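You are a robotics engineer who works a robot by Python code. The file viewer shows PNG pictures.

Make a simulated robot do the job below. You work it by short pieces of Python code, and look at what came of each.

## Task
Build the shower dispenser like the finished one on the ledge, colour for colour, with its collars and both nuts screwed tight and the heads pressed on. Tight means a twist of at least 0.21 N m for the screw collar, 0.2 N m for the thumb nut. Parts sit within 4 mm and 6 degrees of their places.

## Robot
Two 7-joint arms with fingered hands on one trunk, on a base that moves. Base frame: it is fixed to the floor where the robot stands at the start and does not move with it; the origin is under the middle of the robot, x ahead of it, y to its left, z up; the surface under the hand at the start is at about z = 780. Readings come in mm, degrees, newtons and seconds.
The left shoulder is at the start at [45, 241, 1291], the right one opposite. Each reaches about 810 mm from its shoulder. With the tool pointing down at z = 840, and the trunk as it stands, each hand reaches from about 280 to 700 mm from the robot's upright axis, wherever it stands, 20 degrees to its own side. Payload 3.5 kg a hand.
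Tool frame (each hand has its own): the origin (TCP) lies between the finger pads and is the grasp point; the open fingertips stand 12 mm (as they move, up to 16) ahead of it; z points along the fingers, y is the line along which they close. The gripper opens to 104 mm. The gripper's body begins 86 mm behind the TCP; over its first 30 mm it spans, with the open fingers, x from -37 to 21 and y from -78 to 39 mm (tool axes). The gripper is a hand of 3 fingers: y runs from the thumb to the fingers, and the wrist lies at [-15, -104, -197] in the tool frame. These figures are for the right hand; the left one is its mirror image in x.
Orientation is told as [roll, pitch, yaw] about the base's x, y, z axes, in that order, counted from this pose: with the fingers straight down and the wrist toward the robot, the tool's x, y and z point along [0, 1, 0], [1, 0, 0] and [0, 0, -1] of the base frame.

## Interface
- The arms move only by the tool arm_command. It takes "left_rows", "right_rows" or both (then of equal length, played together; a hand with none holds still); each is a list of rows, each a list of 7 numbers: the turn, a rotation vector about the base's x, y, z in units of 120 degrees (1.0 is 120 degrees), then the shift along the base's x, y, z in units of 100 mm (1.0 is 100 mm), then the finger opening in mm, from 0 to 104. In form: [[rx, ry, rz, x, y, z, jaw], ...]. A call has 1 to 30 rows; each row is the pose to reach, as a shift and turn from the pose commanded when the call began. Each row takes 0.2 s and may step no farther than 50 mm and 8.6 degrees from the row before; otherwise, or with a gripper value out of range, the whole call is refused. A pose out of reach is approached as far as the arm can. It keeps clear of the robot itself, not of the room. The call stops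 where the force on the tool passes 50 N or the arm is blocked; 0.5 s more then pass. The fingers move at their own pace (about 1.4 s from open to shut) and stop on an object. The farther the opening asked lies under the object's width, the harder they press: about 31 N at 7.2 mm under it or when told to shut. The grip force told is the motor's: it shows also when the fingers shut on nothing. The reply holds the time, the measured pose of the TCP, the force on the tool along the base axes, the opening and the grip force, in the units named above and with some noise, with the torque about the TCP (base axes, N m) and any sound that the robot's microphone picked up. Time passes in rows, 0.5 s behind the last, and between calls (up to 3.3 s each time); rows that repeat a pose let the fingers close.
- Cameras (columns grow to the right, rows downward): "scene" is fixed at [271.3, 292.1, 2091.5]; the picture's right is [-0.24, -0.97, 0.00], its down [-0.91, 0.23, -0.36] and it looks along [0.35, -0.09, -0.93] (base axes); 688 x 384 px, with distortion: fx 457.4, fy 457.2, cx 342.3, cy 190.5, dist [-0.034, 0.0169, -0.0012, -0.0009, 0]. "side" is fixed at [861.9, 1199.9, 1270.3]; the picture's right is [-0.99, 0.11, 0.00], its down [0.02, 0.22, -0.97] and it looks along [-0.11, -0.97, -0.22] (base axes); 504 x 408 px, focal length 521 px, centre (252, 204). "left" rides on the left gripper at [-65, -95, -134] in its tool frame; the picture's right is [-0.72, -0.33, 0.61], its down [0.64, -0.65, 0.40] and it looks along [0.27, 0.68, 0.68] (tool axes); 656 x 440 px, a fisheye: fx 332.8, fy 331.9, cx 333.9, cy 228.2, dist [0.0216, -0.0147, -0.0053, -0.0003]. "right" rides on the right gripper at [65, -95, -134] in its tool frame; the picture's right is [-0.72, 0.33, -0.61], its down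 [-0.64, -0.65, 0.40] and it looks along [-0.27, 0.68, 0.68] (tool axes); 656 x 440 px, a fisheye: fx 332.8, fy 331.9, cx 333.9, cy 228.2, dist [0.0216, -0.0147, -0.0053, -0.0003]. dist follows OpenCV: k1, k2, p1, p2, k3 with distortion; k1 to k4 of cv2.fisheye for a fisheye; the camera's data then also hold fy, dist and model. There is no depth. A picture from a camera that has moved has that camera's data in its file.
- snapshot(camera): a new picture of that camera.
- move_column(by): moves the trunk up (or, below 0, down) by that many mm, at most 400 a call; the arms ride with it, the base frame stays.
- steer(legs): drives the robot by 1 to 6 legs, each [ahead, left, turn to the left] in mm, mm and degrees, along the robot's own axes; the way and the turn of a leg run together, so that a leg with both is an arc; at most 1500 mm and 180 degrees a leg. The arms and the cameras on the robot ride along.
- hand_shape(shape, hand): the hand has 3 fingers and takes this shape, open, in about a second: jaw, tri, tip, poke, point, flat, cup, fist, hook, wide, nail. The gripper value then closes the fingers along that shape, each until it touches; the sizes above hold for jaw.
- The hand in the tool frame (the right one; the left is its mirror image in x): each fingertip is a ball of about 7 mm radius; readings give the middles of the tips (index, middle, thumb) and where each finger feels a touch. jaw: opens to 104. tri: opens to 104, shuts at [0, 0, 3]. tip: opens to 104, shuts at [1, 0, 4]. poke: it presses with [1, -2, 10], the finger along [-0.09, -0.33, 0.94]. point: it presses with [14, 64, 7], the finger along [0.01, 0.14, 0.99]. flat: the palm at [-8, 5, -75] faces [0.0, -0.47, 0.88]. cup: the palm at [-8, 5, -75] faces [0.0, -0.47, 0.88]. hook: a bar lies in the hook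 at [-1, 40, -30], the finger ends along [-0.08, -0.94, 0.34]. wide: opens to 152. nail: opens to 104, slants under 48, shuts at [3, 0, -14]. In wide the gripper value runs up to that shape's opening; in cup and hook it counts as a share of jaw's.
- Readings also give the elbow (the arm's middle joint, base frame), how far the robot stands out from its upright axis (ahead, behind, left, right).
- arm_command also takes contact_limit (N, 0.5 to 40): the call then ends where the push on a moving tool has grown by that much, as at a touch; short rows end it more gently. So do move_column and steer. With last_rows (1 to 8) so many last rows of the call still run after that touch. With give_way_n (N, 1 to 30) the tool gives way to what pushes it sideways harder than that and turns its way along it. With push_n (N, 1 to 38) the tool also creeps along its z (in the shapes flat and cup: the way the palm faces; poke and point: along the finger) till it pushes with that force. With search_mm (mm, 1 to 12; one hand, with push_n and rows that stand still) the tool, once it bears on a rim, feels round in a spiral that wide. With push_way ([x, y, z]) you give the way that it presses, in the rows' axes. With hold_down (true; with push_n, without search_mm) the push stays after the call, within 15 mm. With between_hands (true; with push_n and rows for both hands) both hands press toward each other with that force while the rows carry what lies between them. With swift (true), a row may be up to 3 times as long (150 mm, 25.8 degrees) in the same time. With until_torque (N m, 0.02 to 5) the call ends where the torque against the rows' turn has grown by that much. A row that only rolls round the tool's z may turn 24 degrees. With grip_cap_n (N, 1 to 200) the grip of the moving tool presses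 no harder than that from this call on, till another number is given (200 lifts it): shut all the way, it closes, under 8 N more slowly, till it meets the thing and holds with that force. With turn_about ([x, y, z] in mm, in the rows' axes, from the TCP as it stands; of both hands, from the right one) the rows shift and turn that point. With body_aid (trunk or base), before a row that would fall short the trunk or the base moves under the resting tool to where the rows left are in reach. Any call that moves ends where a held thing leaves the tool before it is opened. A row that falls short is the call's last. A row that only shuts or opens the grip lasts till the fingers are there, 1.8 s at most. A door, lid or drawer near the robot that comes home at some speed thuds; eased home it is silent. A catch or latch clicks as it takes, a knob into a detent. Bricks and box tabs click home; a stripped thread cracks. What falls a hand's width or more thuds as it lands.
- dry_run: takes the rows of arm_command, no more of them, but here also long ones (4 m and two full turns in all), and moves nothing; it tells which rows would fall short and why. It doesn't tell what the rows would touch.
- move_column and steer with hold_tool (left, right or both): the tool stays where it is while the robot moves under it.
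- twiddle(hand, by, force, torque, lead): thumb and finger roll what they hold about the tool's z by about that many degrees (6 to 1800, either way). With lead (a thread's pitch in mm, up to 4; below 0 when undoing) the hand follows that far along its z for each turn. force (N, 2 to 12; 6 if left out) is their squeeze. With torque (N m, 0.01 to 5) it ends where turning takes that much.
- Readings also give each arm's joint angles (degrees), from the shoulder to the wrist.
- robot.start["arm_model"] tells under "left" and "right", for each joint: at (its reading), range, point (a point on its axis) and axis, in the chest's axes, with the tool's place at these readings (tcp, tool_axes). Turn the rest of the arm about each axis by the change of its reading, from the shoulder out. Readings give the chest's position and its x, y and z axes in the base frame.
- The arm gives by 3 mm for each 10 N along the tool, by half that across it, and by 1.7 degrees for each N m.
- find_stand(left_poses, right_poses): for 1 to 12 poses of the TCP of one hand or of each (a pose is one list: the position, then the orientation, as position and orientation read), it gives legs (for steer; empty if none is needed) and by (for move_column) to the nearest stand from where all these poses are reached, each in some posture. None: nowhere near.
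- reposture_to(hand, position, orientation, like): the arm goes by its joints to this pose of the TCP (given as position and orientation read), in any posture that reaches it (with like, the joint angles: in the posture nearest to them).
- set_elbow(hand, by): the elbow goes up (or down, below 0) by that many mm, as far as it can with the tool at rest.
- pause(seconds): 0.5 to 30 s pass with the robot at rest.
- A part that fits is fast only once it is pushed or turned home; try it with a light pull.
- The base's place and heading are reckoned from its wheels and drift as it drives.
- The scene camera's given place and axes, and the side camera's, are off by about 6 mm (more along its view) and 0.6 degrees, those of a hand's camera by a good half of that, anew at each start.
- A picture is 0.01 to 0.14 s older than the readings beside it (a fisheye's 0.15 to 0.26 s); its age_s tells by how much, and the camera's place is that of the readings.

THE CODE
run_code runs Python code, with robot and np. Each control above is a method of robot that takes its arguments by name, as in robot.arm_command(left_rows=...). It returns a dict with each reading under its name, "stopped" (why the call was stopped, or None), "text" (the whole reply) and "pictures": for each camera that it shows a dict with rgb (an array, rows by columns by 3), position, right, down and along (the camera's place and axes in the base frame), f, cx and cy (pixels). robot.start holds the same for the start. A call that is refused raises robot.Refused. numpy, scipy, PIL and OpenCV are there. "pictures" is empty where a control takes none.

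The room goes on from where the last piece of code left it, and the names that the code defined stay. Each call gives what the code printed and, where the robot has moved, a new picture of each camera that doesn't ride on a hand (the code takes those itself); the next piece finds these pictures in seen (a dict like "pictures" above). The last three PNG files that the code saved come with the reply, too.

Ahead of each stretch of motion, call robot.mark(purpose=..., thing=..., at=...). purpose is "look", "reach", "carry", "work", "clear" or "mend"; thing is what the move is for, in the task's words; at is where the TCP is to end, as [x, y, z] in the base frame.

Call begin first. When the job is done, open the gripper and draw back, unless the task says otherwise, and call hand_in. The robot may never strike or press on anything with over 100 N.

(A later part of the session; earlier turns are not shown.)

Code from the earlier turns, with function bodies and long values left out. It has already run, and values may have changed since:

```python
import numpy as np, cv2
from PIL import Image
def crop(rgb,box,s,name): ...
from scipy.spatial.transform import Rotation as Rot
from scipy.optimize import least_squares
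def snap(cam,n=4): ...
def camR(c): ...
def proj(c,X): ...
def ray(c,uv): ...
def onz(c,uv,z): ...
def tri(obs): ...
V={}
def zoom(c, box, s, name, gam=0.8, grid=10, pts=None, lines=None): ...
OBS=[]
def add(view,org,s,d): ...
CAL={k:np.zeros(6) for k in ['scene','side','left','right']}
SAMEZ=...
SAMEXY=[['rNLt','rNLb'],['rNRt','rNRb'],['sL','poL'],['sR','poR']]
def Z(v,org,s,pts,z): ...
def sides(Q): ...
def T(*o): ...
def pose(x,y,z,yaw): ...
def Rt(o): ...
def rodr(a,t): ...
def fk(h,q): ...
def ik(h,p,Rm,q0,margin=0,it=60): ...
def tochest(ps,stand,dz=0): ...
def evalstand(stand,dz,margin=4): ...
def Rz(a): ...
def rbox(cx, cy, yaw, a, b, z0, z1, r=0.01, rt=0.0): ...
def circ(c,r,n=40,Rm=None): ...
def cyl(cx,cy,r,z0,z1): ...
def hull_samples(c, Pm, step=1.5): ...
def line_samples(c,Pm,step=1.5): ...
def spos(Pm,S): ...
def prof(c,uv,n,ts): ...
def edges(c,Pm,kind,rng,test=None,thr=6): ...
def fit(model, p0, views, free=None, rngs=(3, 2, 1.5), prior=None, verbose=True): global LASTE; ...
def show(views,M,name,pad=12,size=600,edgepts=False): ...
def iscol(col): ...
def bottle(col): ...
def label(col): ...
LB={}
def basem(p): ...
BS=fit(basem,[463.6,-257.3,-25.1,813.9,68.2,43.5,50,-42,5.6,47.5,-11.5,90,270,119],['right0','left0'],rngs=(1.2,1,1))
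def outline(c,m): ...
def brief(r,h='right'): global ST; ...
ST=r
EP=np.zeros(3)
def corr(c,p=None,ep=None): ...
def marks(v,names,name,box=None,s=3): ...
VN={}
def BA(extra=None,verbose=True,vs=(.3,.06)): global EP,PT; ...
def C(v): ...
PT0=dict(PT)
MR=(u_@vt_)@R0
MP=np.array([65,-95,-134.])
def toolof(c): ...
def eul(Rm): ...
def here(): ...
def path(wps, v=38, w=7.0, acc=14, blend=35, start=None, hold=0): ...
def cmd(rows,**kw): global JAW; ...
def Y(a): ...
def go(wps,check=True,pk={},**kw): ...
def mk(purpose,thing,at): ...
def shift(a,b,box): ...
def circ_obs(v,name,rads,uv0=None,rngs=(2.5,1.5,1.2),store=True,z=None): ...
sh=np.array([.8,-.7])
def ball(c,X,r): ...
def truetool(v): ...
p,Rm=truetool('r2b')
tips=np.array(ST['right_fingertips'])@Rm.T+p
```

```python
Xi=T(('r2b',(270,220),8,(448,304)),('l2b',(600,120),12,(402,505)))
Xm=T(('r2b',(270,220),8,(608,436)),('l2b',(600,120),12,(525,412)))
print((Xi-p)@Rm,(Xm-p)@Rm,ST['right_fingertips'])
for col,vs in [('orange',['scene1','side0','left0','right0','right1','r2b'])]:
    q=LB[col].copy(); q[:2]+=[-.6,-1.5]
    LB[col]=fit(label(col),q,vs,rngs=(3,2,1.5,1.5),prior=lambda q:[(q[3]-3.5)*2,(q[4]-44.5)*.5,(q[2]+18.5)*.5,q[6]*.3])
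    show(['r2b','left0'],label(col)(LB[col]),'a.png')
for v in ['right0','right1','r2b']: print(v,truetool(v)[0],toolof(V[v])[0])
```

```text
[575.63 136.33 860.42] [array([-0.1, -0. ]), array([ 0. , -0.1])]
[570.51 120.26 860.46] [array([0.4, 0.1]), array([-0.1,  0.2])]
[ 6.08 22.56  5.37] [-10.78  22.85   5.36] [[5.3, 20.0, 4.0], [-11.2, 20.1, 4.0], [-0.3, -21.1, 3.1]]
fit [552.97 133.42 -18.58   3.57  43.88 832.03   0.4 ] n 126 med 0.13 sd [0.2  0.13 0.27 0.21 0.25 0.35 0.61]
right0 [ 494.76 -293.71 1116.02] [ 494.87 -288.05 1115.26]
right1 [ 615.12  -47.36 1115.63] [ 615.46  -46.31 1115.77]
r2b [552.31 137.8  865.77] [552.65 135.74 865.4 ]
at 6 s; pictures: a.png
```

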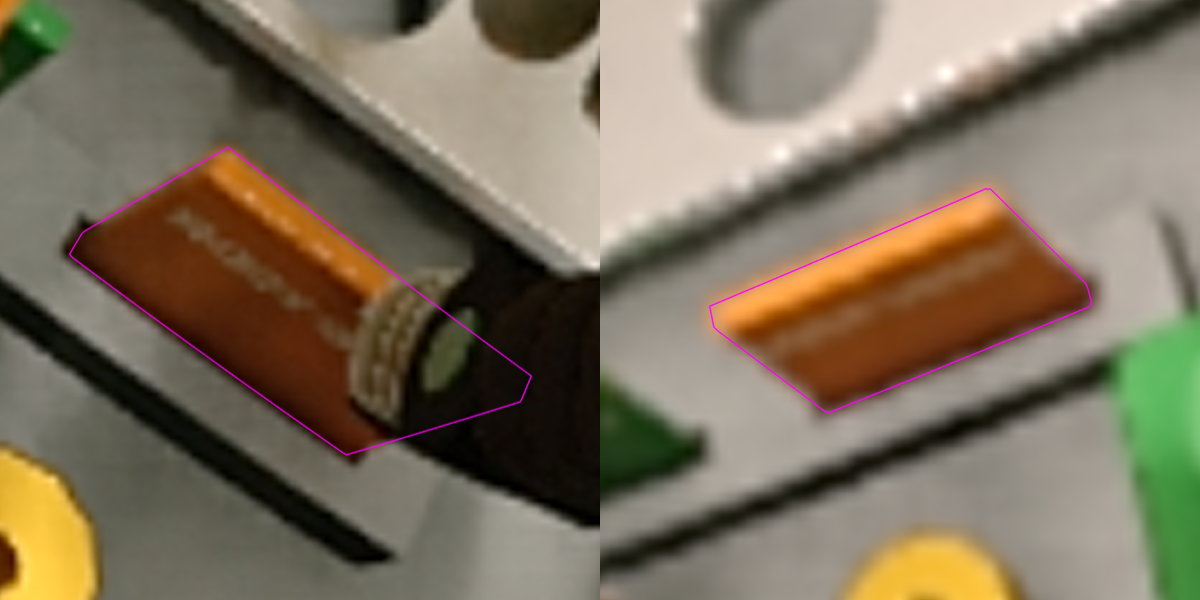

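```python
TOFF=np.array([.6,2.6,1.4])
RPRI=CAL['right'][:3]-MR@TOFF
def BA(extra=None,verbose=True,vs=(1.2,.12)):
    global PT,EP
    names=sorted({k for _,k,_ in OBS}); names=[n for n in names if len({v for v,k,_ in OBS if k==n})>=2]
    X0=np.array([PT[n] if n in PT else tri([(C(v),uv) for v,k,uv in OBS if k==n])[0] for n in names]); ix={n:i for i,n in enumerate(names)}
    cams=list(CAL); views=sorted({v for v,k,_ in OBS if k in ix}); hv=[v for v in views if V[v]['name'] in('left','right')]; o=27+6*len(hv)
    by={v:([ix[k] for vv,k,_ in OBS if vv==v and k in ix],np.array([uv for vv,k,uv in OBS if vv==v and k in ix])) for v in views}
    wv=np.array([np.repeat(vs,3)*(2.5 if (v=='right1' or V[v]['name']=='left') else 1) for v in hv])
    def res(x,split=False):
        C_=x[:24].reshape(4,6); ep=x[24:27]; dv=x[27:o].reshape(-1,6); X=x[o:].reshape(-1,3); r=[]; D={}
        for v in views:
            p=C_[cams.index(V[v]['name'])]+(dv[hv.index(v)] if v in hv else 0)
            c=corr(V[v],p,ep); e=proj(c,X[by[v][0]])-by[v][1]; D[v]=e; r.append(e.ravel()/0.3)
        for i,k in enumerate(cams):
            s=(5,.5) if k in('scene','side') else (2.2,.25)
            r.append(C_[i,:3]/s[0] if k!='right' else (C_[i,:3]-RPRI)/.3); r.append(C_[i,3:]/s[1])
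        r.append(ep/[10,10,1]); r.append((dv/wv).ravel())
        for g in SAMEZ:
            z=X[[ix[n] for n in g if n in ix],2]
            if len(z)>1: r.append((z-z.mean())/.15)
        for a,b in SAMEXY:
            if a in ix and b in ix: r.append((X[ix[a],:2]-X[ix[b],:2])/.15)
        if extra: r.append(np.atleast_1d(extra({n:X[ix[n]] for n in names})))
        return D if split else np.concatenate(r)
    s=least_squares(res,np.r_[np.concatenate([CAL[k] for k in cams]),EP,np.concatenate([VN.get(v,np.zeros(6)) for v in hv]),X0.ravel()],loss='soft_l1',f_scale=2,max_nfev=25)
    for i,k in enumerate(cams): CAL[k]=s.x[6*i:6*i+6]
    EP=s.x[24:27]
    for i,v in enumerate(hv): VN[v]=s.x[27+6*i:33+6*i]
    old=PT; PT={n:s.x[o:].reshape(-1,3)[ix[n]] for n in names}
    if verbose:
        for v,e in res(s.x,True).items(): print(v,len(e),'rms',np.sqrt((e**2).mean(0)),'worst',names[by[v][0][np.argmax(np.abs(e).max(1))]],np.abs(e).max().round(2),'dworld',C(v)['position']-corr(V[v])['position'],VN.get(v,np.zeros(6))[3:])
        print(CAL['right'],'EP',EP)
    return {n:PT[n]-old[n] for n in PT if n in old}
d=BA(); print(d['orange'],d['n1'],d['bFL'])
q=LB['orange'].copy(); q[:2]+=d['n1'][:2]; q[5]+=d['n1'][2]
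LB['orange']=fit(label('orange'),q,['scene1','side0','left0','right0','right1','r2b'],rngs=(2,1.5,1.5),prior=lambda q:[(q[3]-3.5)*2,(q[4]-44.5)*.5,(q[2]+18.5)*.5,q[6]*.3])
def bias(v): return truetool(v)[0]-toolof(V[v])[0]    # world minus arm frame, near that view
b=bias('r2b'); print('bias',b)
tg=np.r_[LB['orange'][:2],LB['orange'][5]-7.5]-b
go([(tg,Y(-18.6),24)],pk=dict(v=16,acc=8))
def grip(j=0,**kw):
    return cmd([[0,0,0,0,0,0,j]],**kw)
print(ST['right_force'])
```

```text
l2b 13 rms [0.15 0.23] worst pNL 0.73 dworld [-0.18 -2.09  0.92] [ 0.14 -0.05 -0.08]
left0 39 rms [0.23 0.27] worst pNR 0.81 dworld [-2.73 -0.01 -1.03] [0.07 0.11 0.09]
r2b 13 rms [0.15 0.26] worst h1 0.79 dworld [ 0.07  0.8  -0.11] [ 0.03 -0.03  0.04]
right0 45 rms [0.16 0.19] worst h1 0.62 dworld [0.18 0.02 0.47] [ 0.    0.03 -0.1 ]
right1 27 rms [0.18 0.17] worst rNLb 0.43 dworld [-0.18 -2.32 -0.53] [-0.03  0.04  0.05]
scene0 50 rms [0.21 0.14] worst rNRb 0.65 dworld [0. 0. 0.] [0. 0. 0.]
side0 27 rms [0.24 0.24] worst pf3 0.81 dworld [0. 0. 0.] [0. 0. 0.]
[ 0.41  0.93 -6.77  0.14 -0.01 -0.23] EP [-0.86 -6.5   0.07]
[-2.2  -1.17  0.78] [-2.4  -1.16  0.7 ] [-2.74 -1.39  0.67]
fit [550.64 132.19 -18.67   3.55  43.91 832.7    0.53] n 125 med 0.13 sd [0.19 0.13 0.26 0.2  0.24 0.33 0.58]
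bias [-0.02  0.66 -0.06]
t 7.2 stop None | pos [553.7, 130.3, 825.4] ori [-0.2, 0.1, -18.6] F [1.1, -0.9, 0.2] M [0.0, 0.0, -0.06] gap 24.1 grip 0.1
   right_fingertips: [[6.1, 19.6, 3.7], [-11.3, 19.1, 4.0], [0.1, -20.4, 3.1]] | right_joint angles: [17.4, 20.2, -50.2, 104.9, -10.1, -81.5, 65.2] | right joints allow a turn about the tool's z of: [60.0, -240.0] | chest position: [177.1, 289.8, 1293.1]
   at [551.43 129.97 824.4 ] [ -0.15  -0.02 -18.66] err [ 0.77 -1.56 -0.86] 5 rows
[1.1, -0.9, 0.2]
at 7 s; pictures: scene, side
```

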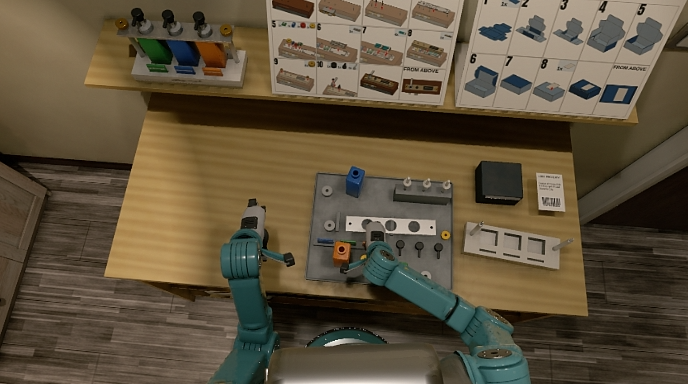

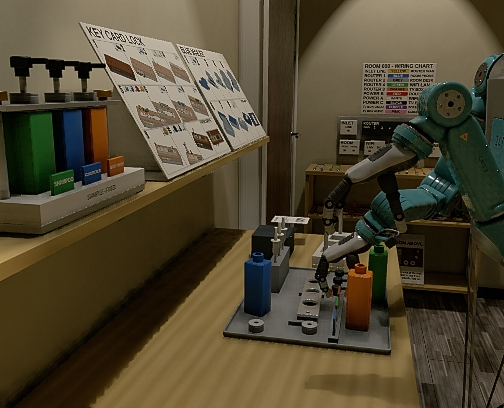

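```python
r=grip(0,grip_cap_n=14)
V['r3']=snap('right',5)
zoom(C('r3'),(0,0,656,440),2,'a.png',lines=[outline(C('r3'),label('orange')(LB['orange'])[0])])
print(toolof(V['r3'])[0])
```

```text
t 8.9 stop None | pos [554.1, 130.7, 825.9] ori [-0.2, 0.0, -18.6] F [0.5, 0.2, 0.8] M [-0.04, -0.02, 0.02] gap 0.3 grip 13.8
   right_mean force: [0.19, 0.36, -0.02] | right_fingertips: [[6.2, 5.0, 4.7], [-12.4, 4.5, 4.6], [0.5, -9.2, 3.6]] | right_touch: [[6.6, 1.1, 5.7], [-11.7, -0.3, 3.6], [0.5, -3.8, 3.1]] | right_joint angles: [17.5, 20.2, -50.2, 104.9, -10.1, -81.6, 65.2] | right joints allow a turn about the tool's z of: [60.0, -240.0] | chest position: [177.1, 289.8, 1293.1]
[551.82 130.33 824.96]
at 9 s; pictures: scene, side, a.png
```

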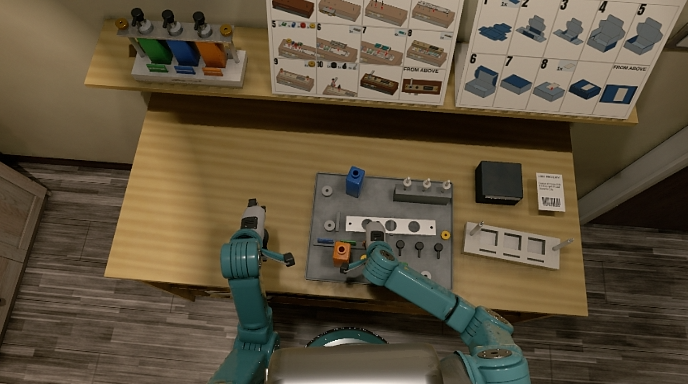

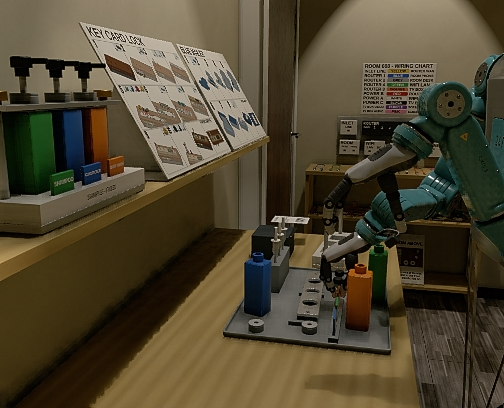

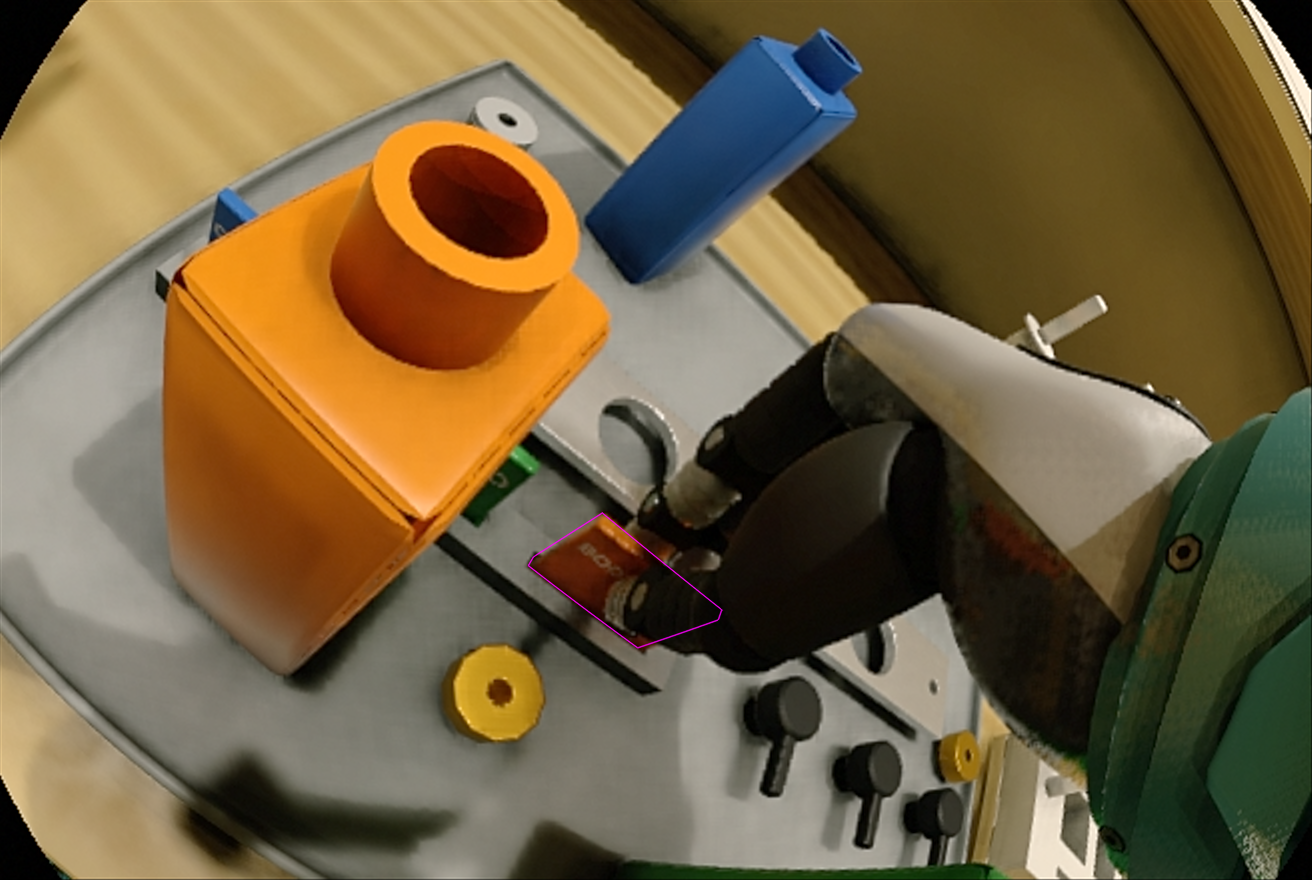

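```python
for n,rd in [('c1',[4.3]),('orange',[7.9]),('n1',[3.5]),('n2',[3.2]),('plR',[4])]: circ_obs('r3',n,rd,rngs=(4,2,1.2))
d=BA()
def refit_base(views,free=(0,1,2,3)):
    global BS
    BS=fit(basem,BS,views,free=free,rngs=(2,1.2,1))
BS[:2]=(PT['sL'][:2]+PT['sR'][:2])/2; BS[3]=PT['bFL'][2]
refit_base(['right0','left0'])
def BW(x,y,z=0): return Rz(BS[2])@np.array([x,y,0.])+[BS[0],BS[1],z]
def slot(k): return BW(BS[7],(1-k)*BS[4])      # k=0 left .. 2 right
def pocket(k): return BW(0,(1-k)*BS[4])
print(slot(2),pocket(2),BS[3])
p,Rm=here(); s=slot(2)
mk('carry','orange label',np.r_[s[:2],835])
go([(p+[0,0,45],Rm,0),(p+[-8,-25,150],Y(-20),0),(np.r_[s[:2]+[8,20],975],Y(BS[2]),0),(np.r_[s[:2]+[1,-.5],866],Y(BS[2]),0)],pk=dict(v=42,acc=10,blend=[15,70,70],hold=2))
V['r4']=snap('right',5); V['s4']=snap('side',6); V['c4']=snap('scene',6)
zoom(C('r4'),(0,0,656,440),2,'a.png',lines=[outline(C('r4'),m) for m in basem(BS)])
```

```text
r3 c1 uv [253.42  59.75] d [0.08 0.74] r [4.37] n 16 off [-1.02 -0.4 ]
r3 orange uv [240.61  99.02] d [0.9  2.68] r [7.96] n 132 off [-0.63 -0.42]
r3 n1 uv [249.79 346.04] d [0.4  1.48] r [3.67] n 28 off [-0.73 -0.37]
r3 n2 uv [483.85 377.6 ] d [-0.02  0.25] r [3.07] n 9 off [-0.27  0.08]
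r3 plR uv [466.76 339.98] d [-0.89 -2.47] r [4.] n 1 off [2.26 1.37]
l2b 13 rms [0.15 0.22] worst pNL 0.71 dworld [-0.34 -2.26  0.8 ] [ 0.16 -0.04 -0.06]
left0 39 rms [0.24 0.28] worst pNR 0.81 dworld [-2.65  0.1  -1.02] [0.06 0.11 0.08]
r2b 13 rms [0.19 0.27] worst h1 0.8 dworld [-0.06  0.53 -0.2 ] [ 0.02 -0.    0.07]
r3 5 rms [0.2  1.04] worst plR 2.28 dworld [0.16 0.31 0.14] [ 0.01 -0.05 -0.04]
right0 45 rms [0.17 0.2 ] worst rNRb 0.62 dworld [ 0.17 -0.02  0.45] [ 0.01  0.03 -0.1 ]
right1 27 rms [0.17 0.17] worst rNLb 0.43 dworld [-0.18 -2.54 -0.6 ] [-0.05  0.07  0.09]
scene0 50 rms [0.21 0.14] worst rNRb 0.65 dworld [0. 0. 0.] [0. 0. 0.]
side0 27 rms [0.24 0.24] worst pf3 0.81 dworld [0. 0. 0.] [0. 0. 0.]
[ 0.41  0.93 -6.77  0.14 -0.03 -0.23] EP [-0.92 -6.72  0.12]
fit [ 459.47 -264.84  -25.15  815.22   68.16   43.91   50.29  -41.81    6.08   47.08  -10.98   90.11  270.38  119.28] n 1114 med 0.12 sd [0.03 0.04 0.02 0.09]
[ 392.66 -308.78    0.  ] [ 430.51 -326.54    0.  ] 815.2229135992243
t 13.5 stop None | pos [392.8, -310.3, 864.0] ori [0.0, 0.4, -25.2] F [-0.5, 0.7, -0.5] M [-0.02, 0.02, -0.01] gap 0.3 grip 14.3
   right_mean force: [-0.32, 0.65, -0.42] | right_fingertips: [[7.3, 3.5, 4.1], [-10.7, 5.6, 4.2], [0.0, -9.6, 3.3]] | right_touch: [[6.6, 0.4, 3.8], [-11.3, 0.8, 3.5], [0.8, -4.4, 4.0]] | right_joint angles: [-38.3, 50.5, 29.0, 99.6, 50.1, -40.9, 12.9] | right joints allow a turn about the tool's z of: [220.0, -160.0] | chest position: [176.2, 288.5, 1294.3]
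   at [ 392.25 -312.22  864.36] [ -0.08   0.38 -25.17] err [-1.41 -2.94 -1.64] 22 rows
at 14 s; pictures: scene, side, a.png
```

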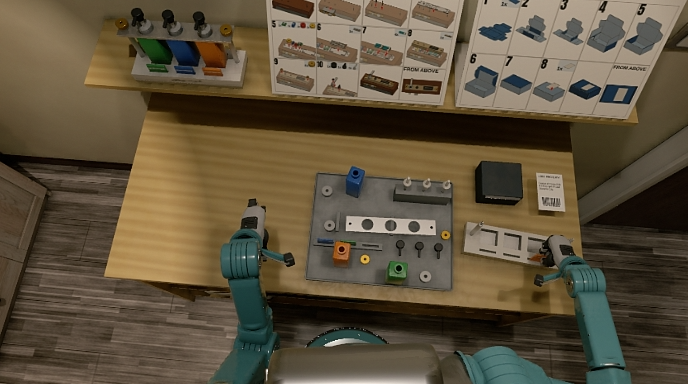

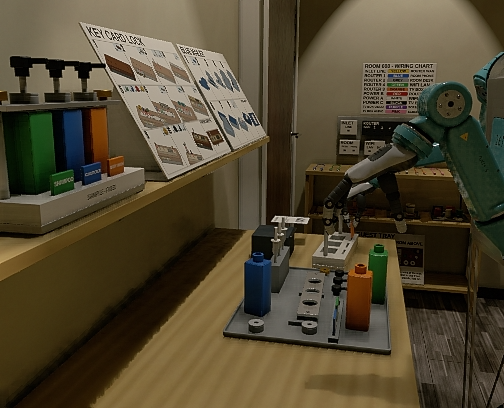

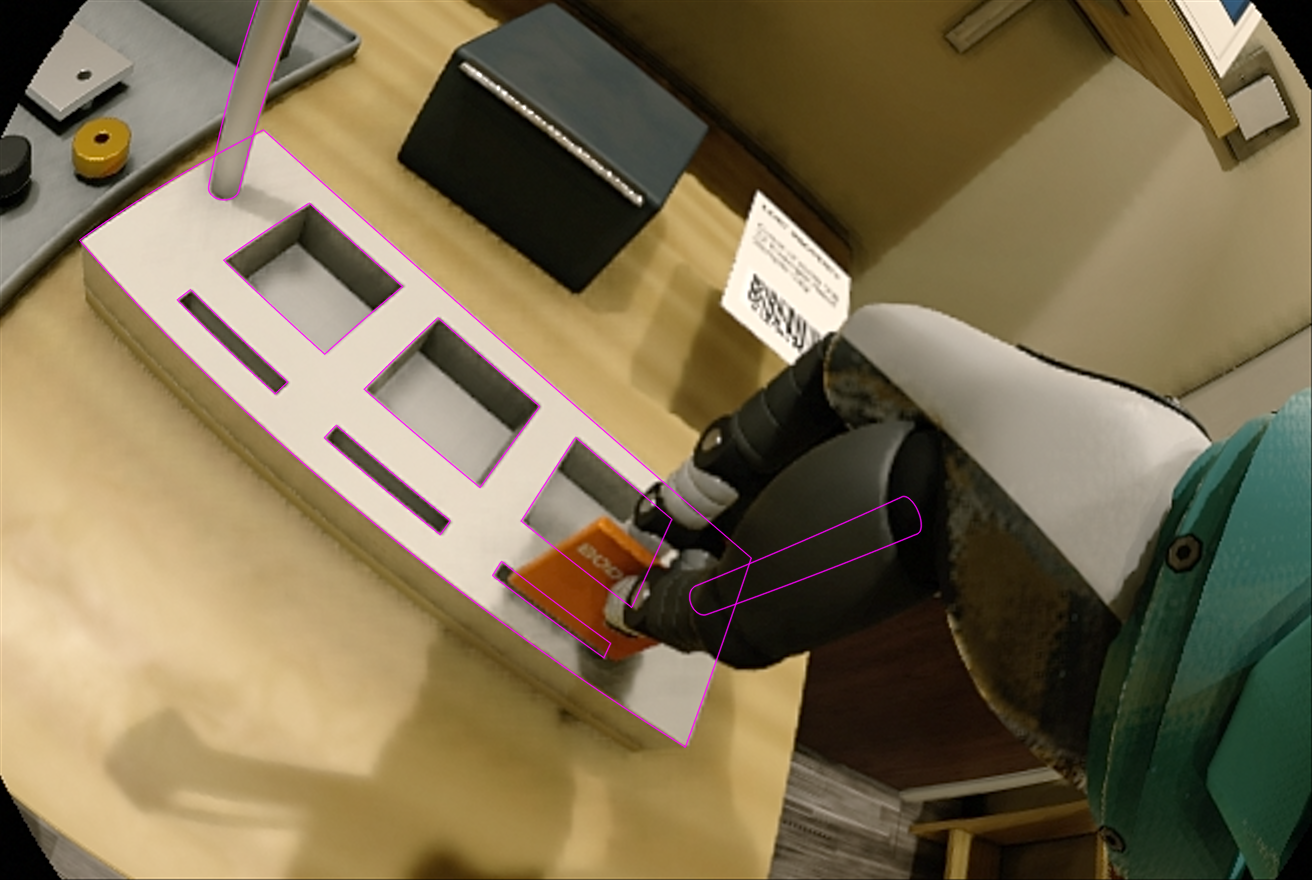

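```python
OBS[:]=[o for o in OBS if not(o[0]=='r3' and o[1]=='plR')]
def handmask(e,pad=0):
    # rough outline of the closed right hand in its own camera
    poly=np.array([(296,310),(305,280),(312,255),(322,240),(345,212),(412,162),(440,146),(600,195),(656,180),(656,440),(540,440),(535,395),(480,355),(465,308),(385,340),(350,335),(310,325)],np.float32)
    return np.array([cv2.pointPolygonTest(poly,(float(a),float(b)),True)>-pad for a,b in e])
def basem(p,mask=None):
    cx,cy,yaw,zt,pitch,pa,pb,sx,sa,sb,bx,ba,bb,pd=p
    W=lambda q:np.array(q,float)@Rz(yaw).T+[cx,cy,zt]
    rect=lambda x,y,a,b:W([[x+a/2,y+b/2,0],[x+a/2,y-b/2,0],[x-a/2,y-b/2,0],[x-a/2,y+b/2,0],[x+a/2,y+b/2,0]])
    t=lambda i,o,X,e:~handmask(e,3)&(np.abs(i[:,0]-i[:,2])<.3*i[:,0]+8)
    t2=lambda i,o,X,e:t(i,o,X,e)&(np.abs(o[:,0]-o[:,2])<.3*o[:,0]+8)
    M=[(rect(bx,0,ba,bb),'line',t)]
    for k in (1,0,-1): M+=[(rect(0,k*pitch,pa,pb),'line',t2),(rect(sx,k*pitch,sa,sb),'line',t2)]
    for k in (1,-1):
        q=W([0,k*pd,0]); M+=[(cyl(q[0],q[1],6,zt,zt+97.4),'hull',t)]
    return M
B4=fit(basem,BS,['r4'],free=[0,1,2,3,5,6,7,8,9,10,11,12,13],rngs=(2,1.2,1))
def inhand(v,p6):
    p,Rm=truetool(v); return p+Rm@np.array(p6[:3]), Rm@Rot.from_rotvec(np.radians(p6[3:6])).as_matrix()
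def label_h(v,col):
    f=iscol(col)
    def m(q):
        o,Rm=inhand(v,q); return [(rbox(0,0,0,q[7],q[8],0,q[6])@Rm.T+o,'hull',lambda i,o_,X,e:f(i,o_,X,e)&~handmask(e,1))]
    return m
q0=[1.5,-2,-7.6,0,0,0,46,44,3.6]
LH=fit(label_h('r4','orange'),q0,['r4'],rngs=(4,3,2,1.5),prior=lambda q:[(q[1]-np.radians(q[3])*11.5+2)*3,(q[2]+7.6)*1,q[5]*.5,(q[7]-44)*2,(q[8]-3.6)*2,q[4]*.3])
c=C('r4'); zoom(c,(230,235,350,345),9,'a.png',lines=[outline(c,label_h('r4','orange')(LH)[0])]+[outline(c,m) for m in basem(B4)])
show(['s4','c4'],label_h('r4','orange')(LH),'b.png',pad=15)
```

```text
fit [ 459.72 -265.4   -25.1   815.     68.16   44.19   50.19  -42.04    6.07   47.09  -10.92   90.34  270.59  119.12] n 1241 med 0.07 sd [0.07 0.03 0.01 0.09 0.06 0.05 0.04 0.04 0.13 0.03 0.06 0.17 0.07]
fit [-0.32 -1.85 -7.6   0.77  0.2  -1.2  54.48 45.55  3.66] n 66 med 0.27 sd [0.28 0.61 0.4  2.96 1.31 1.17 4.05 0.68 0.23]
at 14 s; pictures: a.png, b.png
```

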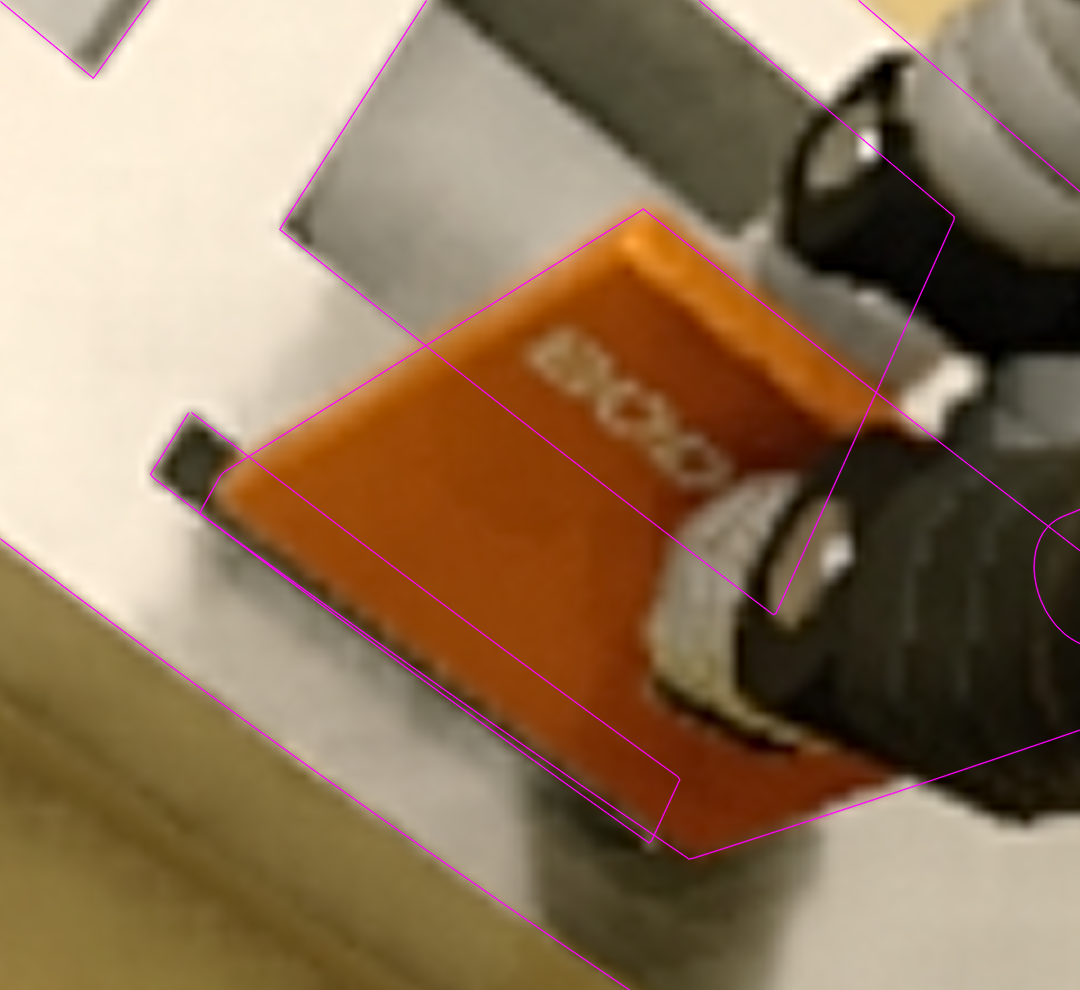

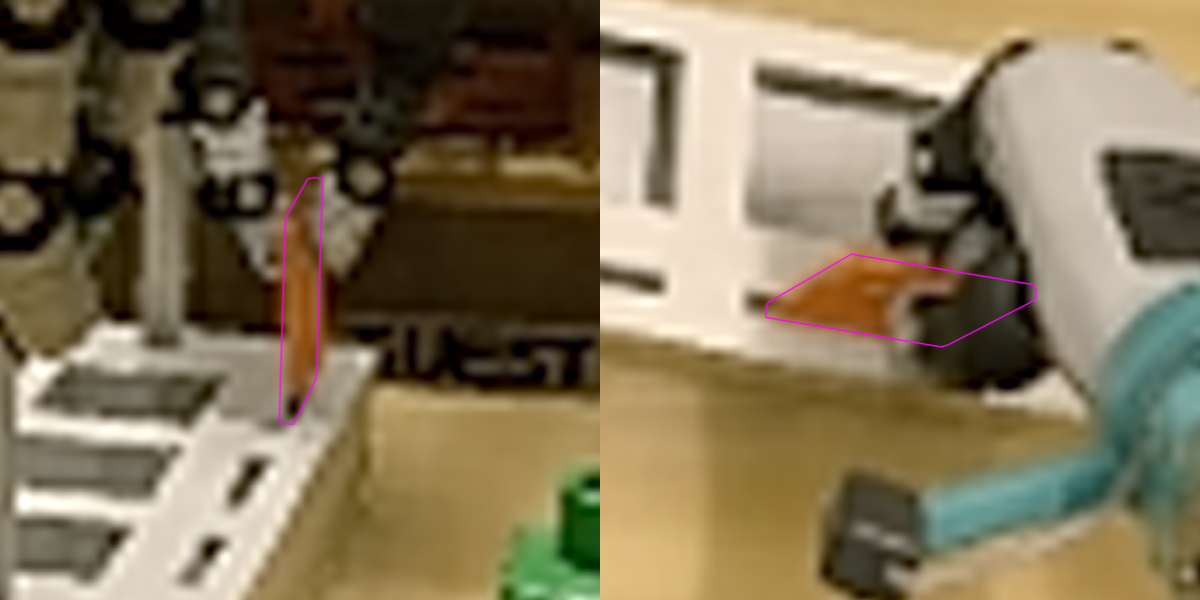

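```python
def label_pts(v,picks,org,s,ytouch,ztop,H=46,verbose=True):
    c=C(v); loc=dict(BL=[22,-1.8,H],BR=[-22,-1.8,H],TL=[22,-1.8,0],TLb=[22,1.8,0],BLb=[22,1.8,H])
    def res(q):
        o,Rm=inhand(v,q); r=[(proj(c,o+Rm@np.array(loc[k]))[0]-(np.array(org)+np.array(u)/s))/.4 for k,u in picks.items()]
        return np.r_[np.concatenate(r),(q[1]-np.radians(q[3])*(4-q[2])-ytouch)/.5,(q[2]-ztop)/.7,q[5]/1.5,q[4]/2]
    s_=least_squares(res,[0,ytouch,ztop,0,0,0]); q=s_.x; o,Rm=inhand(v,q)
    if verbose: print('label in hand',q,'res',s_.fun,'bottom',o+Rm@[0,0,H],'eul',eul(Rm))
    return q
for H in (42,44,46): LH=label_pts('r4',dict(BL=(215,493),BR=(705,860),TL=(618,243),TLb=(648,207)),(230,235),9,-2.0,-7.6,H)
M=label_h('r4','orange')(np.r_[LH,46,44,3.6])
zoom(c,(230,235,350,345),9,'a.png',lines=[outline(c,M[0])]); show(['s4','c4'],M,'b.png',pad=15)
BS[4:]=B4[4:]; BS[:4]=B4[:4]; print(slot(2))
```

```text
label in hand [ 0.72 -1.5  -6.45  8.2   3.51 -1.32] res [ 1.47  0.36 -0.55 -0.23  1.47  0.57 -1.79 -1.43 -1.99  1.65 -0.88  1.76] bottom [ 386.58 -306.06  829.36] eul [  3.56   8.54 -23.59]
label in hand [ 0.67 -1.66 -6.81  6.35  2.53 -0.72] res [ 1.53  0.61 -0.82 -0.43  1.25  0.65 -1.51 -1.45 -1.72  1.13 -0.48  1.26] bottom [ 387.19 -307.05  827.52] eul [  2.5    6.71 -24.31]
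label in hand [ 0.65 -1.83 -7.15  4.67  1.64 -0.19] res [ 1.69  0.87 -1.14 -0.64  1.05  0.73 -1.28 -1.47 -1.48  0.64 -0.13  0.82] bottom [ 387.78 -308.02  825.72] eul [  1.57   5.05 -24.91]
[ 392.73 -309.29    0.  ]
at 14 s; pictures: a.png, b.png
```

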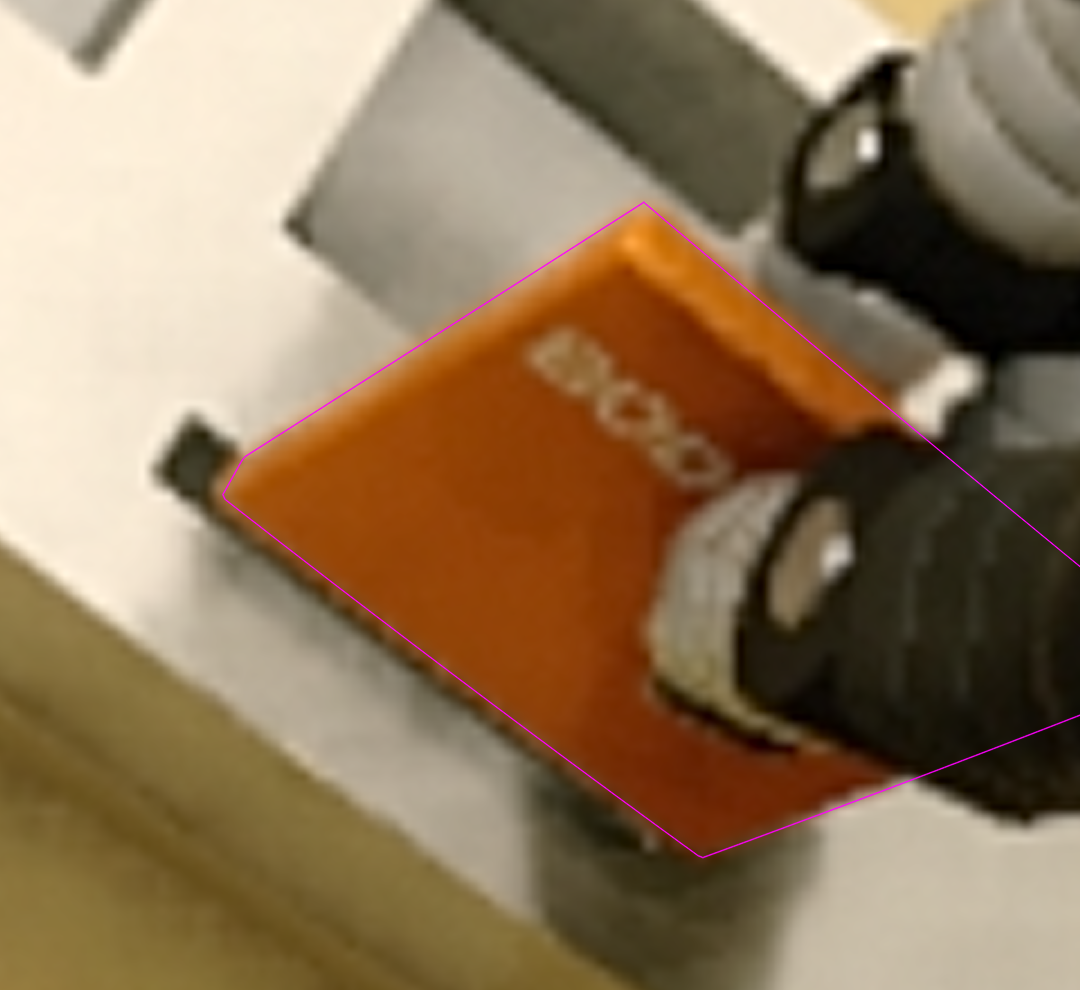

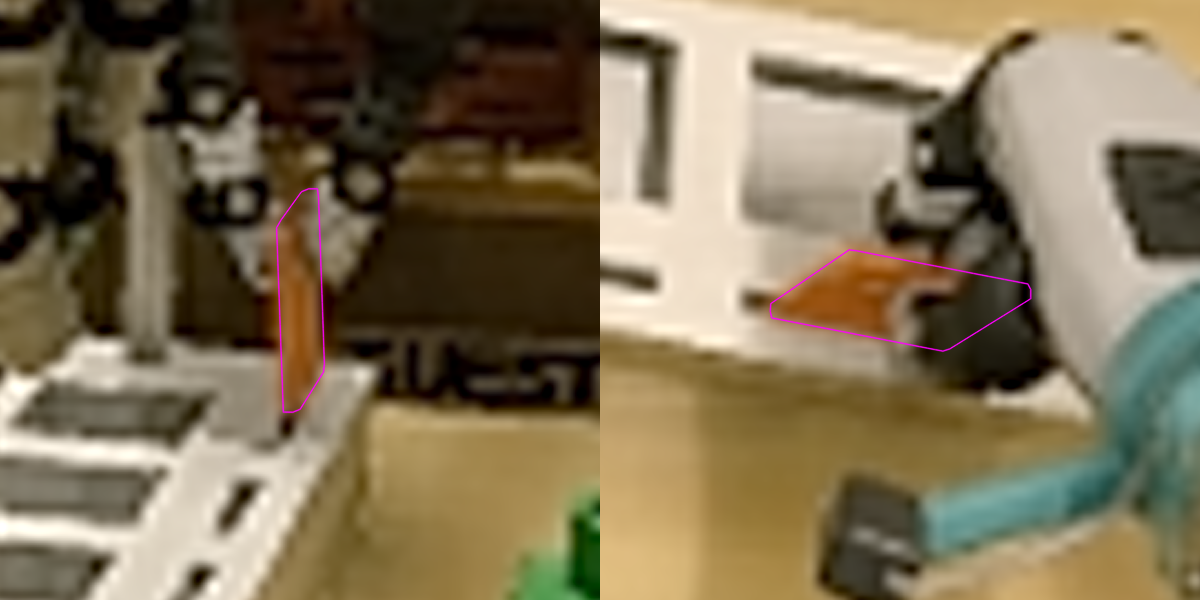

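```python
def panel(ims,name): 
    h=max(i.shape[0] for i in ims); Image.fromarray(np.hstack([np.pad(i,((0,h-i.shape[0]),(0,4),(0,0))) for i in ims])).save(name)
def zoomL(c,box,s,lines=None,pts=None,gam=.8):
    d=dict(c); d['rgb']=np.repeat((c['rgb']@[.299,.587,.114])[...,None],3,2); return zoom(d,box,s,None,lines=lines,pts=pts,gam=gam)
cs=C('s4'); print(proj(cs,[388,-308,826]))
bx=(335,200,365,250)
panel([zoom(cs,bx,16,None),zoomL(cs,bx,16),zoomL(cs,bx,16,lines=[outline(cs,M[0])]+[outline(cs,m) for m in basem(BS)[:7]])],'a.png')
cc=C('c4'); print(proj(cc,[388,-308,826]))
bx=(520,238,560,270)
panel([zoom(cc,bx,16,None),zoomL(cc,bx,16,lines=[outline(cc,M[0])]+[outline(cc,m) for m in basem(BS)[:7]])],'b.png')
panel([zoomL(C('r3'),(245,245,335,335),8),zoomL(C('r4'),(245,245,335,335),8)],'c.png')
```

```text
[[352.3  235.44]]
[[537.03 260.53]]
at 14 s; pictures: a.png, b.png, c.png
```

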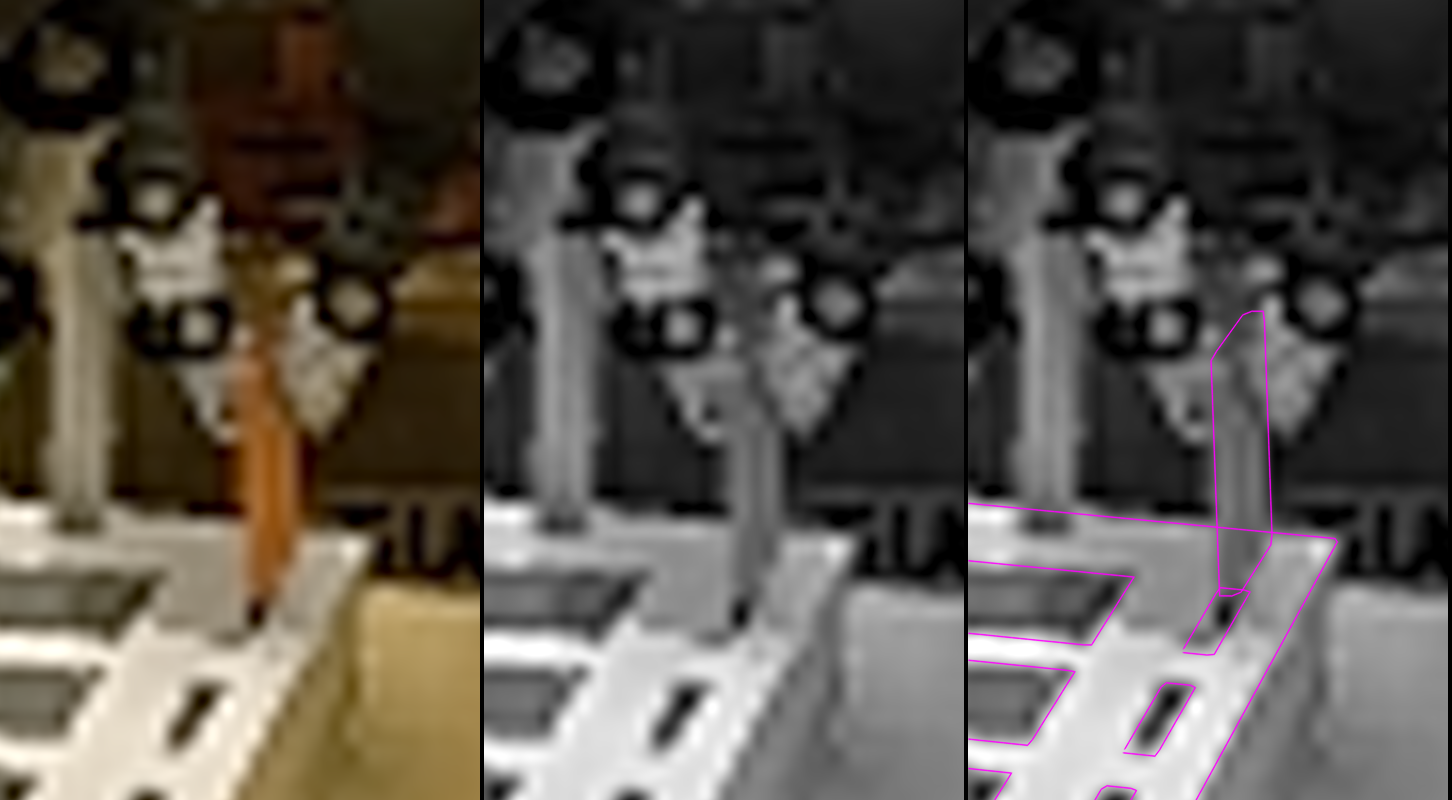

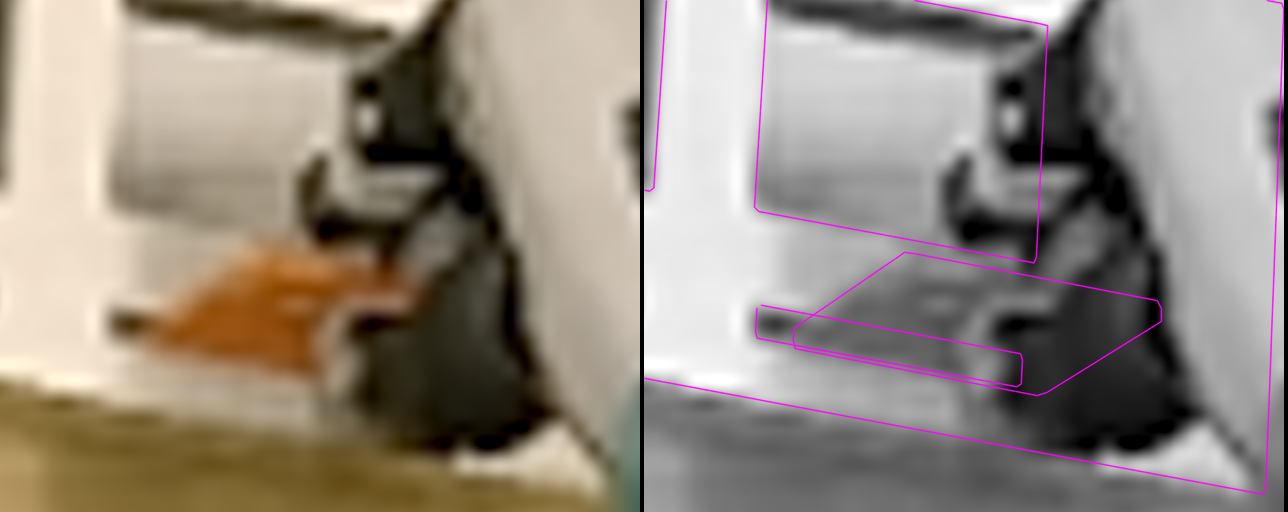

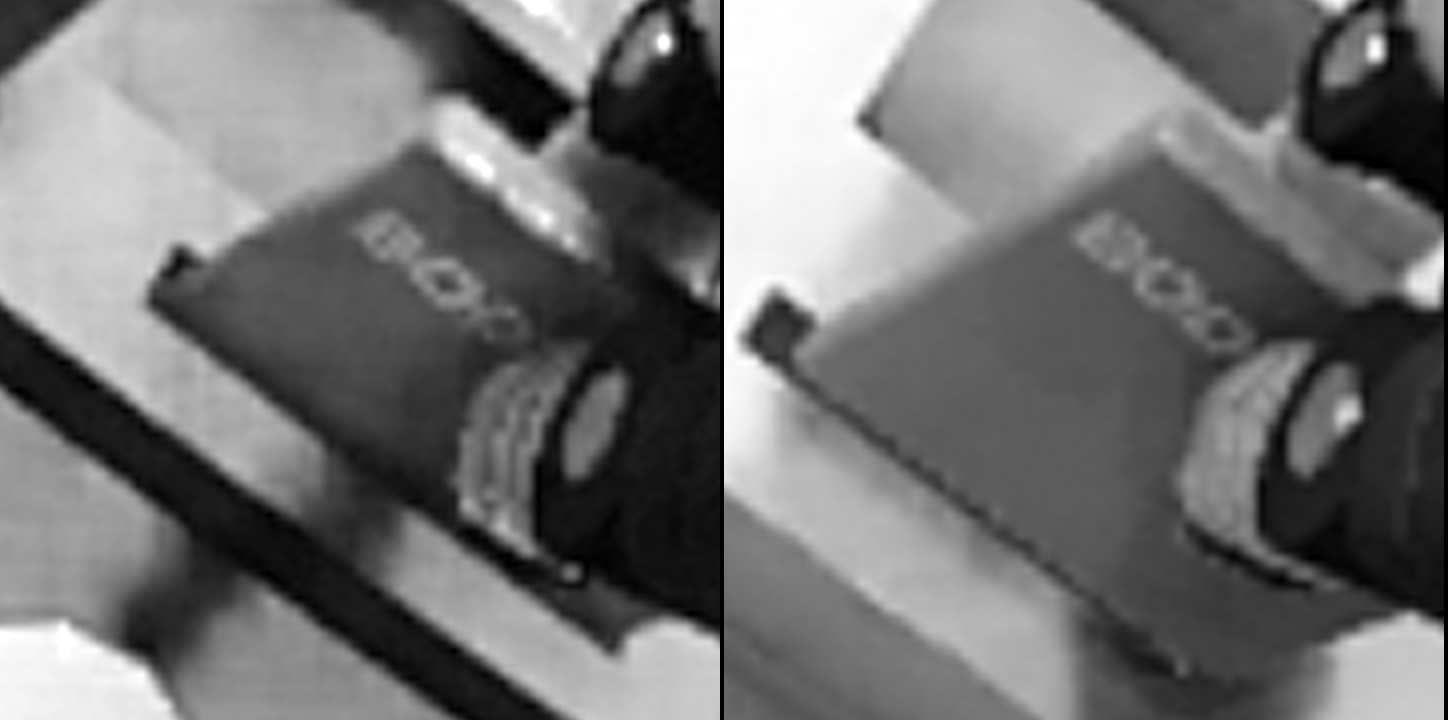

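```python
LH=np.array([.65,-1.85,-7.3,4.1,1.0,-.2])
def tool_for(q,anchor,Xw,Rw,b=np.zeros(3)):
    # tool pose that puts the held thing's local point 'anchor' at Xw, its axes at Rw
    Rq=Rot.from_rotvec(np.radians(q[3:6])).as_matrix(); Rm=Rw@Rq.T
    return Xw-Rm@(np.array(q[:3])+Rq@np.array(anchor,float))-b, Rm
def held(q,anchor):
    p,Rm=here(); Rq=Rot.from_rotvec(np.radians(q[3:6])).as_matrix(); return p+Rm@(np.array(q[:3])+Rq@np.array(anchor,float)), eul(Rm@Rq)
def inbase(X): return Rz(BS[2]).T@(X-np.r_[BS[:2],BS[3]])
s=slot(2); tp,tR=tool_for(LH,[0,0,46.5],np.r_[s[:2],BS[3]+3],Y(BS[2]))
go([(tp,tR,0)],pk=dict(v=6,acc=3,w=2.5,hold=2))
X,e=held(LH,[0,0,46.5]); print('bottom vs slot',inbase(X)-inbase(np.r_[s[:2],BS[3]]),e)
V['r5']=snap('right',5); V['s5']=snap('side',6)
M=label_h('r5','orange')(np.r_[LH,46.5,44,3.6]); c=C('r5')
panel([zoom(c,(235,245,335,345),7,None),zoom(c,(235,245,335,345),7,None,lines=[outline(c,M[0])]+[outline(c,m) for m in basem(BS)[:7]])],'a.png')
cs=C('s5'); bx=(335,205,365,250)
panel([zoom(cs,bx,16,None),zoomL(cs,bx,16,lines=[outline(cs,M[0])]+[outline(cs,m) for m in basem(BS)[:7]])],'b.png')
```

```text
t 14.8 stop None | pos [395.9, -308.2, 859.5] ori [-1.0, -4.3, -25.1] F [1.1, 0.2, -0.8] M [0.01, 0.01, 0.0] gap 0.3 grip 13.8
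   right_mean force: [-0.42, -0.64, -0.01] | right_fingertips: [[7.3, 3.5, 4.1], [-9.8, 4.8, 5.7], [1.3, -8.5, 2.6]] | right_touch: [[7.6, -0.2, 4.5], [-10.5, 0.4, 4.2], [1.1, -3.9, 3.3]] | right_joint angles: [-37.6, 46.1, 28.6, 100.8, 44.3, -36.7, 13.2] | right joints allow a turn about the tool's z of: [230.0, -10.0] | chest position: [176.3, 288.5, 1294.3]
   at [ 396.23 -308.52  858.57] [ -1.01  -4.25 -25.16] err [1.69 2.48 1.21] 6 rows
bottom vs slot [0.58 2.95 4.2 ] [ -0.01  -0.15 -25.  ]
at 15 s; pictures: scene, side, a.png, b.png
```

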